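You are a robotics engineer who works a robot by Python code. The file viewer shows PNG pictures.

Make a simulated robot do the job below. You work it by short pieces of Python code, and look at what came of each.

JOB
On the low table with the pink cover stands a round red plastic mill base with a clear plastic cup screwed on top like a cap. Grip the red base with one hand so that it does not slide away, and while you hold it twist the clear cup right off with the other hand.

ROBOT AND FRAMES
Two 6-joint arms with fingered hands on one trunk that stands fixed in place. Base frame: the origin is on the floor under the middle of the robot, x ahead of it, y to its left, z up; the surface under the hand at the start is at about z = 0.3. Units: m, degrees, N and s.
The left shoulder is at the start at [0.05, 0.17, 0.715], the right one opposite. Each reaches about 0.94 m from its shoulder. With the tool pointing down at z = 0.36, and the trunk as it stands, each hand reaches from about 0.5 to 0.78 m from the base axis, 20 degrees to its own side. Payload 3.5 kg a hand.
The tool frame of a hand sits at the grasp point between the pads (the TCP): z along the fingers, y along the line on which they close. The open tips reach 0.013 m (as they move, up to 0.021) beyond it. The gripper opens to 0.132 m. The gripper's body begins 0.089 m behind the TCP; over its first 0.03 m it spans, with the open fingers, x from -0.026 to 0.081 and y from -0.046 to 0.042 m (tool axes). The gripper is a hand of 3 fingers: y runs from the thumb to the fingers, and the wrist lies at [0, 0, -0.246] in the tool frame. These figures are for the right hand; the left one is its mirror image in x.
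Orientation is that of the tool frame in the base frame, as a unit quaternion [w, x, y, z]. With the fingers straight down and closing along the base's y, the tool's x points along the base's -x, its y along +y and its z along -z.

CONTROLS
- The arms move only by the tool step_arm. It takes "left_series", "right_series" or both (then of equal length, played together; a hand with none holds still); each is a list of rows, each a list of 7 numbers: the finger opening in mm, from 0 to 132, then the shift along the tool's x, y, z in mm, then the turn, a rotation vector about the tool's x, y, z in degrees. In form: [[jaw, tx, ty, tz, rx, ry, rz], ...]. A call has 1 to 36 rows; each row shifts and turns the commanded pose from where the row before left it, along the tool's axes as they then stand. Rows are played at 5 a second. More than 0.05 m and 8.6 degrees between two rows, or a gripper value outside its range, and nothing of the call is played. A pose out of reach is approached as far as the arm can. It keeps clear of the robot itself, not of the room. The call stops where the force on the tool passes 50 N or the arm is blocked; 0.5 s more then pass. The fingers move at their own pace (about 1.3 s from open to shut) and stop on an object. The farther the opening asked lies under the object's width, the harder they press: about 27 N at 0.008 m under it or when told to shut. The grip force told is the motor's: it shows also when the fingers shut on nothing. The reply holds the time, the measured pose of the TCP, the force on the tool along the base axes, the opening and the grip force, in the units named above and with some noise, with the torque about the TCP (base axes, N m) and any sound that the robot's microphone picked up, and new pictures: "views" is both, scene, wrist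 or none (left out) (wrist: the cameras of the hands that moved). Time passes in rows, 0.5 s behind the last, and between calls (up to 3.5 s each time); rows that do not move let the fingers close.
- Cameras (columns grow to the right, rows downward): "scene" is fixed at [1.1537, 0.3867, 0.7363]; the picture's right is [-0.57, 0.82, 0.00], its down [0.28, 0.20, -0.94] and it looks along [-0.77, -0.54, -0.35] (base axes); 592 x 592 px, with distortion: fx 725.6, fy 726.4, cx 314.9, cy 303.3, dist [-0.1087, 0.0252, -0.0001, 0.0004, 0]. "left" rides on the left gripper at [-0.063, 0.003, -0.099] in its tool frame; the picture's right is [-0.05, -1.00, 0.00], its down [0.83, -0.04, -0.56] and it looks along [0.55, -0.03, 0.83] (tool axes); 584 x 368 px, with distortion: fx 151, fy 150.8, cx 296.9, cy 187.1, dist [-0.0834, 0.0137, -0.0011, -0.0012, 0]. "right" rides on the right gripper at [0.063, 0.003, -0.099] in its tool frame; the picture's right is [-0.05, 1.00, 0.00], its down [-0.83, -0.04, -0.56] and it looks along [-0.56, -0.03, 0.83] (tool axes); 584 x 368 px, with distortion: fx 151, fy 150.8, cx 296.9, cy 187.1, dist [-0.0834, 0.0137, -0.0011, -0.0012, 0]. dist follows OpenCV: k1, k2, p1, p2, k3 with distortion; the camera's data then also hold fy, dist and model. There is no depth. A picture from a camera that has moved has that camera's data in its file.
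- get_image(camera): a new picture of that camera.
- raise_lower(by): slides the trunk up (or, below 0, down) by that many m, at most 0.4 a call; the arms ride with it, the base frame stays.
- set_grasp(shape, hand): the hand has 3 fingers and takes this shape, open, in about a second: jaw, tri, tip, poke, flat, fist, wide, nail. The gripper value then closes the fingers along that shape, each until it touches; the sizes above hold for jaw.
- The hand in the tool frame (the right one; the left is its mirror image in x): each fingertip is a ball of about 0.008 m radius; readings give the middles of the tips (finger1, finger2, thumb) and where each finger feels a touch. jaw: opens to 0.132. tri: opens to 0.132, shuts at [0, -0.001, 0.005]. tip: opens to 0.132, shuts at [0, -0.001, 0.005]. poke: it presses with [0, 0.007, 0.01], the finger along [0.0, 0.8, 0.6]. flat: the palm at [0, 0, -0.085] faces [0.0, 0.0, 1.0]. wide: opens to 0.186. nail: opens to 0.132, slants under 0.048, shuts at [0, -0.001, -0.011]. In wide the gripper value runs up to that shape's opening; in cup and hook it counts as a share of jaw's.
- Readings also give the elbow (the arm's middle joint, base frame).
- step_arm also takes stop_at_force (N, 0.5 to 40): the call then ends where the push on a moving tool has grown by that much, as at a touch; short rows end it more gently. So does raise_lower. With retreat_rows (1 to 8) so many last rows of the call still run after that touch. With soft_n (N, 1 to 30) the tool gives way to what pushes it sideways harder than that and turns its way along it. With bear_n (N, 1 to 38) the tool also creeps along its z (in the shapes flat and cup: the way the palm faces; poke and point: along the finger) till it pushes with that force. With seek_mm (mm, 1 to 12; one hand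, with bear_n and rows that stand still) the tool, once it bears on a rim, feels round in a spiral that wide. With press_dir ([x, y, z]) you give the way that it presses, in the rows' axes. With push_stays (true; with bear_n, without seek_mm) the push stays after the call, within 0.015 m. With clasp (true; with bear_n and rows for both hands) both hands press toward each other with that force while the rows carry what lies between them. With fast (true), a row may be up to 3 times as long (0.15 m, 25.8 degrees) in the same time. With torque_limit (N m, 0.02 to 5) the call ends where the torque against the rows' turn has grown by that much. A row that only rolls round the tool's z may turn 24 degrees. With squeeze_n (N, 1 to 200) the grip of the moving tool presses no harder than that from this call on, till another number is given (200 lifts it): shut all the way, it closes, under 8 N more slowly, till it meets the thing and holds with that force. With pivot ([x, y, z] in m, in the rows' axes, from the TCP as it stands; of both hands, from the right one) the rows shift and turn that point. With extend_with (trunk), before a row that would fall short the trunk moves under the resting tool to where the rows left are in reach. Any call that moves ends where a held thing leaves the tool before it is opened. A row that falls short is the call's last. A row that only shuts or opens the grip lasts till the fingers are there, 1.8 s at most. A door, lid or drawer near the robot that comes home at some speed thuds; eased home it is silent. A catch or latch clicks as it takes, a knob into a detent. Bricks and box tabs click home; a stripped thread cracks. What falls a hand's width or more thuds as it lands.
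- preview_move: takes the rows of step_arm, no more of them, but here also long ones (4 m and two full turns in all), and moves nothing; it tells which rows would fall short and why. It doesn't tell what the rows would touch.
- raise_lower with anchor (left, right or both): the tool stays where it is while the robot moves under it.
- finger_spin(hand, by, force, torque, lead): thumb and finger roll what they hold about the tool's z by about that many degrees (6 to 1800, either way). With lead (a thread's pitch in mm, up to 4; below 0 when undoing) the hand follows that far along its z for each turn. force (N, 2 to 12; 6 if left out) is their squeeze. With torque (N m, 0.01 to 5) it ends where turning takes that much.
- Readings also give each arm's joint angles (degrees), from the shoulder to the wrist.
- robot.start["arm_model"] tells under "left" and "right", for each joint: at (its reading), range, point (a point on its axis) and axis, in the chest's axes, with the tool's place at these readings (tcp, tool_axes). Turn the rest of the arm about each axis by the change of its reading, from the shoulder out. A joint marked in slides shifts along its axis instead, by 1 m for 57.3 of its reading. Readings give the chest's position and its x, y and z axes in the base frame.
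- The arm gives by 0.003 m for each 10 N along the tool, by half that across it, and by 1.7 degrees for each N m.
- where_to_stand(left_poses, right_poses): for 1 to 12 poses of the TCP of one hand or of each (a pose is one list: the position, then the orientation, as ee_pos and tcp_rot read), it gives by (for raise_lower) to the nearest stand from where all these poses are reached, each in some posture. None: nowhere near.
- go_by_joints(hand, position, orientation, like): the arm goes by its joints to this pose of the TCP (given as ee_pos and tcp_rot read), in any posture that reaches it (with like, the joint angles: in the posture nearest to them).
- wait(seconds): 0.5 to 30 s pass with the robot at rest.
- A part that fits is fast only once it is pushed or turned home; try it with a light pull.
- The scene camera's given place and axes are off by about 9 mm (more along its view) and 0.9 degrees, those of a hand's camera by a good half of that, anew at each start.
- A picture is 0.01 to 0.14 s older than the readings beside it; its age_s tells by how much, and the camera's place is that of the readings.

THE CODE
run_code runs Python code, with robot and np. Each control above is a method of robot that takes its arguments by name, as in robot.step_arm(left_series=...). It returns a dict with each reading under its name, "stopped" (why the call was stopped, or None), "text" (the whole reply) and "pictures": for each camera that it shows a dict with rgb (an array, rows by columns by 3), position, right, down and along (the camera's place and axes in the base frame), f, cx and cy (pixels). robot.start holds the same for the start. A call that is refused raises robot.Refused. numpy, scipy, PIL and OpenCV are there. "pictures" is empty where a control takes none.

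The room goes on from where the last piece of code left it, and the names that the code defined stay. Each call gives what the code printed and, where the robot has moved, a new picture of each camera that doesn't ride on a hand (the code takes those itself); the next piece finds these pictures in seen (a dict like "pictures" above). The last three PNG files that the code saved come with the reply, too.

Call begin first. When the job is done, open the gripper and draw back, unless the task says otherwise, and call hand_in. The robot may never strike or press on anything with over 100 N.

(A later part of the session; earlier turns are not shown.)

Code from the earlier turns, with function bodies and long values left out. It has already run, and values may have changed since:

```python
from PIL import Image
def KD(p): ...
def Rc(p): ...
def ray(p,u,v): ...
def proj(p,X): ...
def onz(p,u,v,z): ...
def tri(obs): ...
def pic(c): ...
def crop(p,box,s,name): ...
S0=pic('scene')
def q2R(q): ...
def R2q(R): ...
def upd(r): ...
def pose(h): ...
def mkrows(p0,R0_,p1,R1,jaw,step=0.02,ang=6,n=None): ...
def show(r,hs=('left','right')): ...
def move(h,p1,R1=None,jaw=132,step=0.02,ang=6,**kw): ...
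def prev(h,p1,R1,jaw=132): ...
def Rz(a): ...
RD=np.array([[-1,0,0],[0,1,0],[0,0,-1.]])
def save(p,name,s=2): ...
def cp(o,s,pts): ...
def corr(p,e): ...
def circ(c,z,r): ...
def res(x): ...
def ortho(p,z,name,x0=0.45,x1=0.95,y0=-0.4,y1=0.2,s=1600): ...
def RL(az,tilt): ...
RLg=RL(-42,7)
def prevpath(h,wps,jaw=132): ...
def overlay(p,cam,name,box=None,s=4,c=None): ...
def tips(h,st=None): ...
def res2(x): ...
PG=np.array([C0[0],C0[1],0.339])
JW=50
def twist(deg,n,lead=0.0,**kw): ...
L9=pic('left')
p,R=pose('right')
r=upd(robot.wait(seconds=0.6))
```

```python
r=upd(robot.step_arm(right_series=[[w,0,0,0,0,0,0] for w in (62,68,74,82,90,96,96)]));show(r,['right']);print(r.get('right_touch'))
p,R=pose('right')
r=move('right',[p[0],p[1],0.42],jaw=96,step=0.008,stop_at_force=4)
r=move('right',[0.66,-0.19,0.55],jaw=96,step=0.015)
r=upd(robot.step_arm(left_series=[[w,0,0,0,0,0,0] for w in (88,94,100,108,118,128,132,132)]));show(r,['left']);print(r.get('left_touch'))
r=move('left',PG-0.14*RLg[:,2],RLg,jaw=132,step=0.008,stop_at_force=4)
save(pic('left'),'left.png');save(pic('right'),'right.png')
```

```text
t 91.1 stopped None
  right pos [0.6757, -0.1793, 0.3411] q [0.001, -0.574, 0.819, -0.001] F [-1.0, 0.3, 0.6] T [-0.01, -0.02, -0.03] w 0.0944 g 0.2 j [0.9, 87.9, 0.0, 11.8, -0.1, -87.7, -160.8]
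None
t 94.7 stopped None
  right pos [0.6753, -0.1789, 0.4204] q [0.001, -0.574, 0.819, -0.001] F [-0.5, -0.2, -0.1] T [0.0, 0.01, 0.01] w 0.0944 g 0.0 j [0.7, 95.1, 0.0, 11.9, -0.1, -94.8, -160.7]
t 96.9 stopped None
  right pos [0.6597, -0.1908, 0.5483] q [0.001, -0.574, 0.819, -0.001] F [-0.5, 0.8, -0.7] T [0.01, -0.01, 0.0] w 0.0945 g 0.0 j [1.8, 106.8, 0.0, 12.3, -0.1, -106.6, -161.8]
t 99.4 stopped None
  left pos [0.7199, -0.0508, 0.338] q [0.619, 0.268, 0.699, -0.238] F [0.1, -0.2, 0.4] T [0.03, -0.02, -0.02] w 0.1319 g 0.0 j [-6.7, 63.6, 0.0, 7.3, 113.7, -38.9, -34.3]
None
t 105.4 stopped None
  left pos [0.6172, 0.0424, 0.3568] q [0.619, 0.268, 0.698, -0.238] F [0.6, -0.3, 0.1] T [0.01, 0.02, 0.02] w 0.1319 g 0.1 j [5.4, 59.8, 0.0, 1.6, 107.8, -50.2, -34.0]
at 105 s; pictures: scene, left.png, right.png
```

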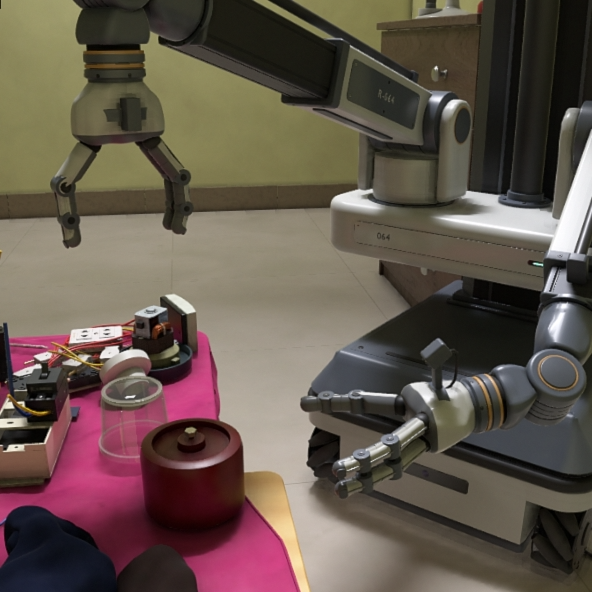

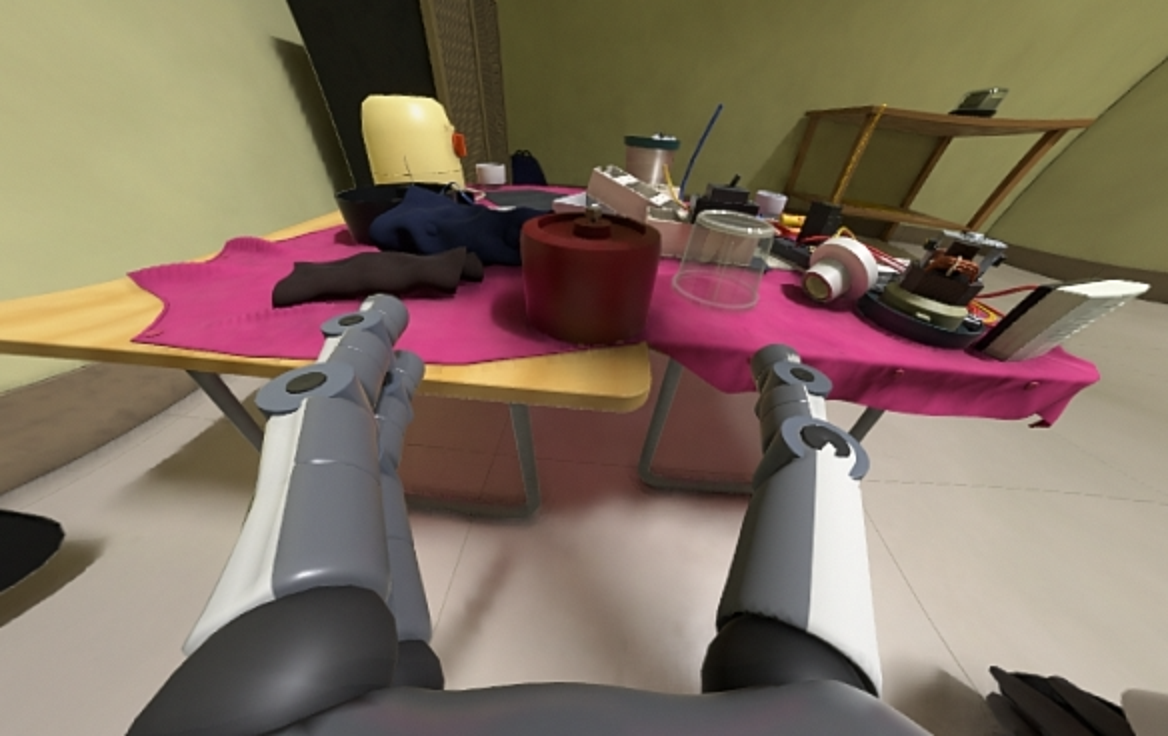

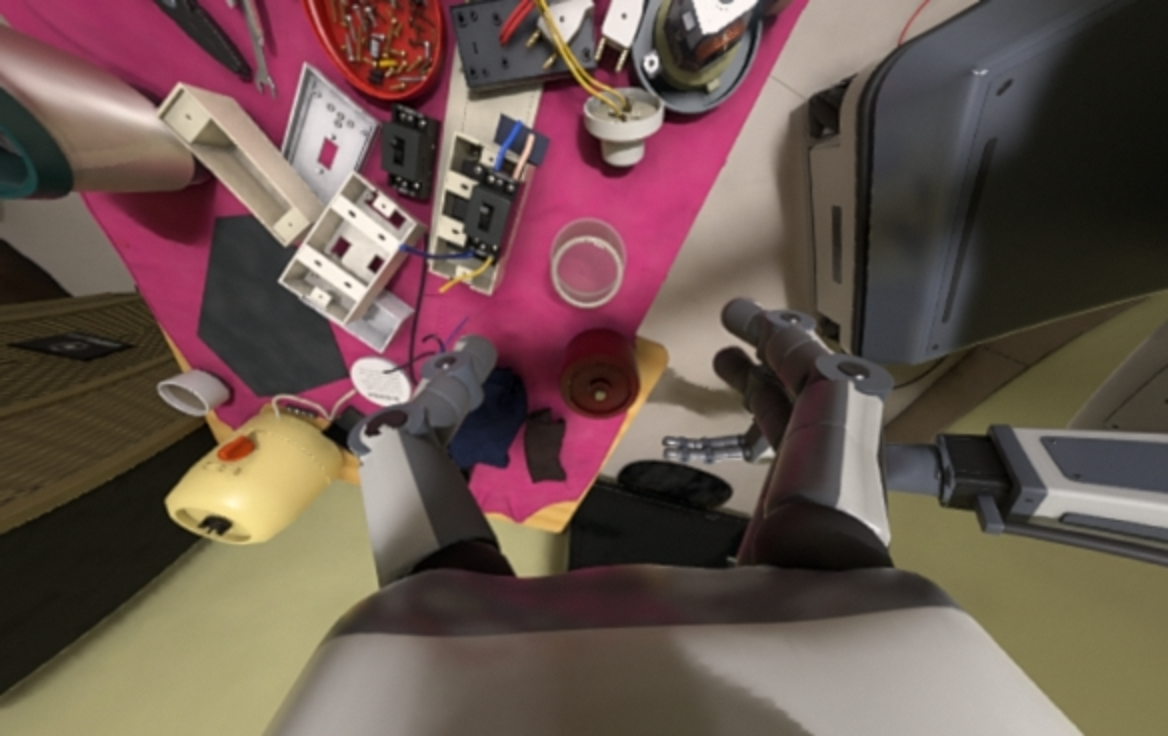

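```python
r=move('left',[0.64,0.08,0.43],RL(-40,18),step=0.015,ang=5)
r=move('left',[0.68,0.17,0.48],RL(-15,50),step=0.015,ang=5)
r=upd(robot.step_arm(right_series=[[132,0,0,0,0,0,0]]*3))
r=upd(robot.wait(seconds=2));show(r)
S9=pic('scene');Image.fromarray(np.hstack([S0['rgb'][280:592,0:320],S9['rgb'][280:592,0:320]])).resize((1280,624),Image.BICUBIC).save('a.png')
```

```text
t 107.2 stopped None
  left pos [0.6402, 0.0791, 0.4294] q [0.552, 0.275, 0.761, -0.201] F [-0.1, -0.1, -0.3] T [-0.03, 0.0, 0.0] w 0.1319 g 0.0 j [8.3, 75.9, 0.0, 0.4, 78.1, -46.4, -2.2]
t 109.5 stopped None
  left pos [0.679, 0.1714, 0.482] q [0.338, 0.123, 0.932, -0.043] F [0.7, -0.7, -0.4] T [-0.02, 0.01, 0.0] w 0.1319 g 0.1 j [5.1, 97.1, 0.0, 3.5, 14.6, -59.7, 66.7]
t 112.8 stopped None
  left pos [0.6785, 0.1722, 0.4811] q [0.34, 0.123, 0.932, -0.043] F [0.4, 0.3, 0.2] T [-0.01, 0.02, 0.0] w 0.1319 g 0.1 j [5.1, 97.1, 0.0, 3.5, 14.7, -59.6, 66.7]
  right pos [0.6599, -0.1906, 0.5481] q [0.001, -0.574, 0.819, -0.001] F [0.0, -0.3, -0.4] T [0.0, 0.0, 0.06] w 0.1317 g 0.0 j [1.8, 106.8, 0.0, 12.3, -0.1, -106.6, -161.8]
at 113 s; pictures: scene, a.png
```

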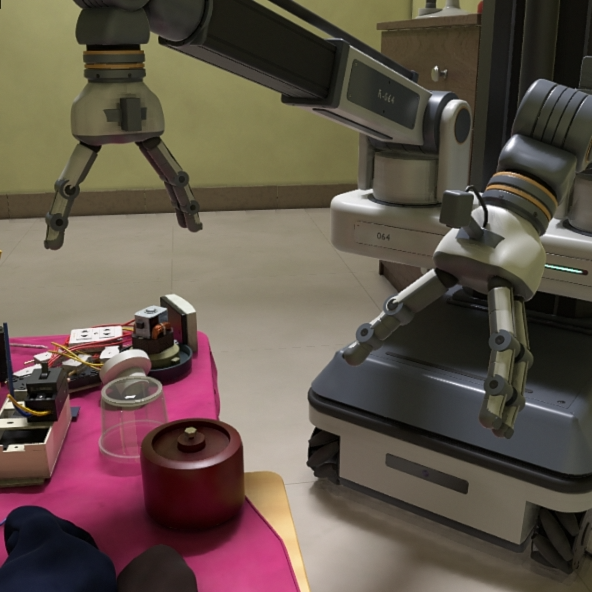

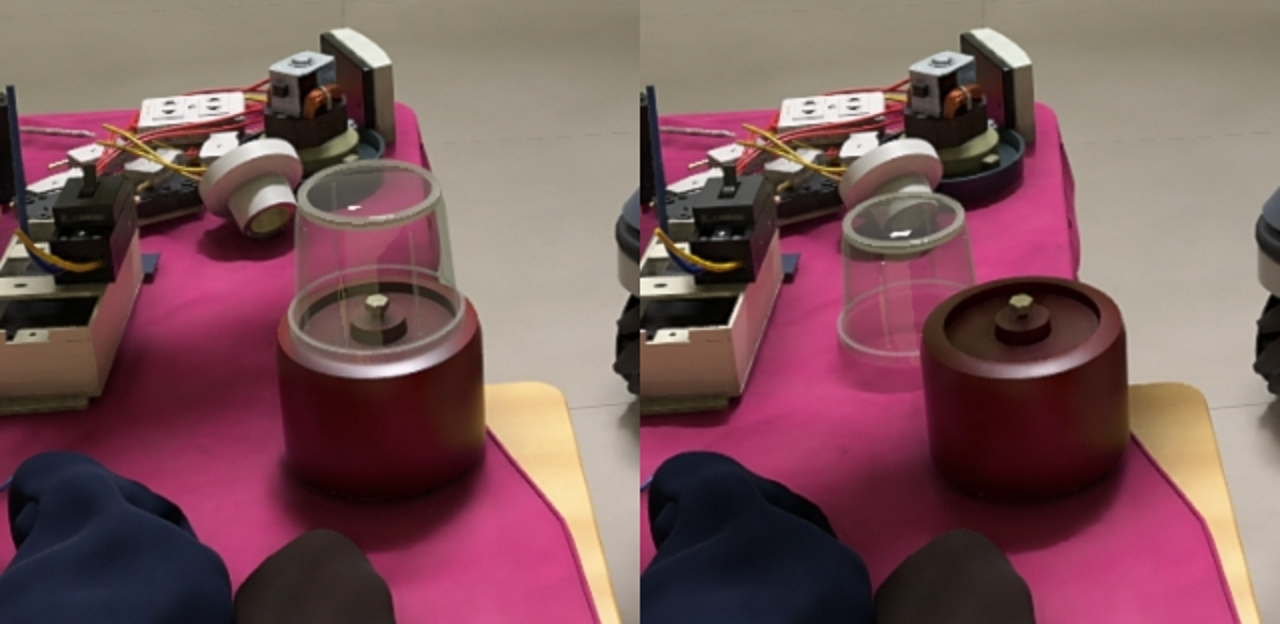

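Request:
hand_in()

```text
Handed in.
```

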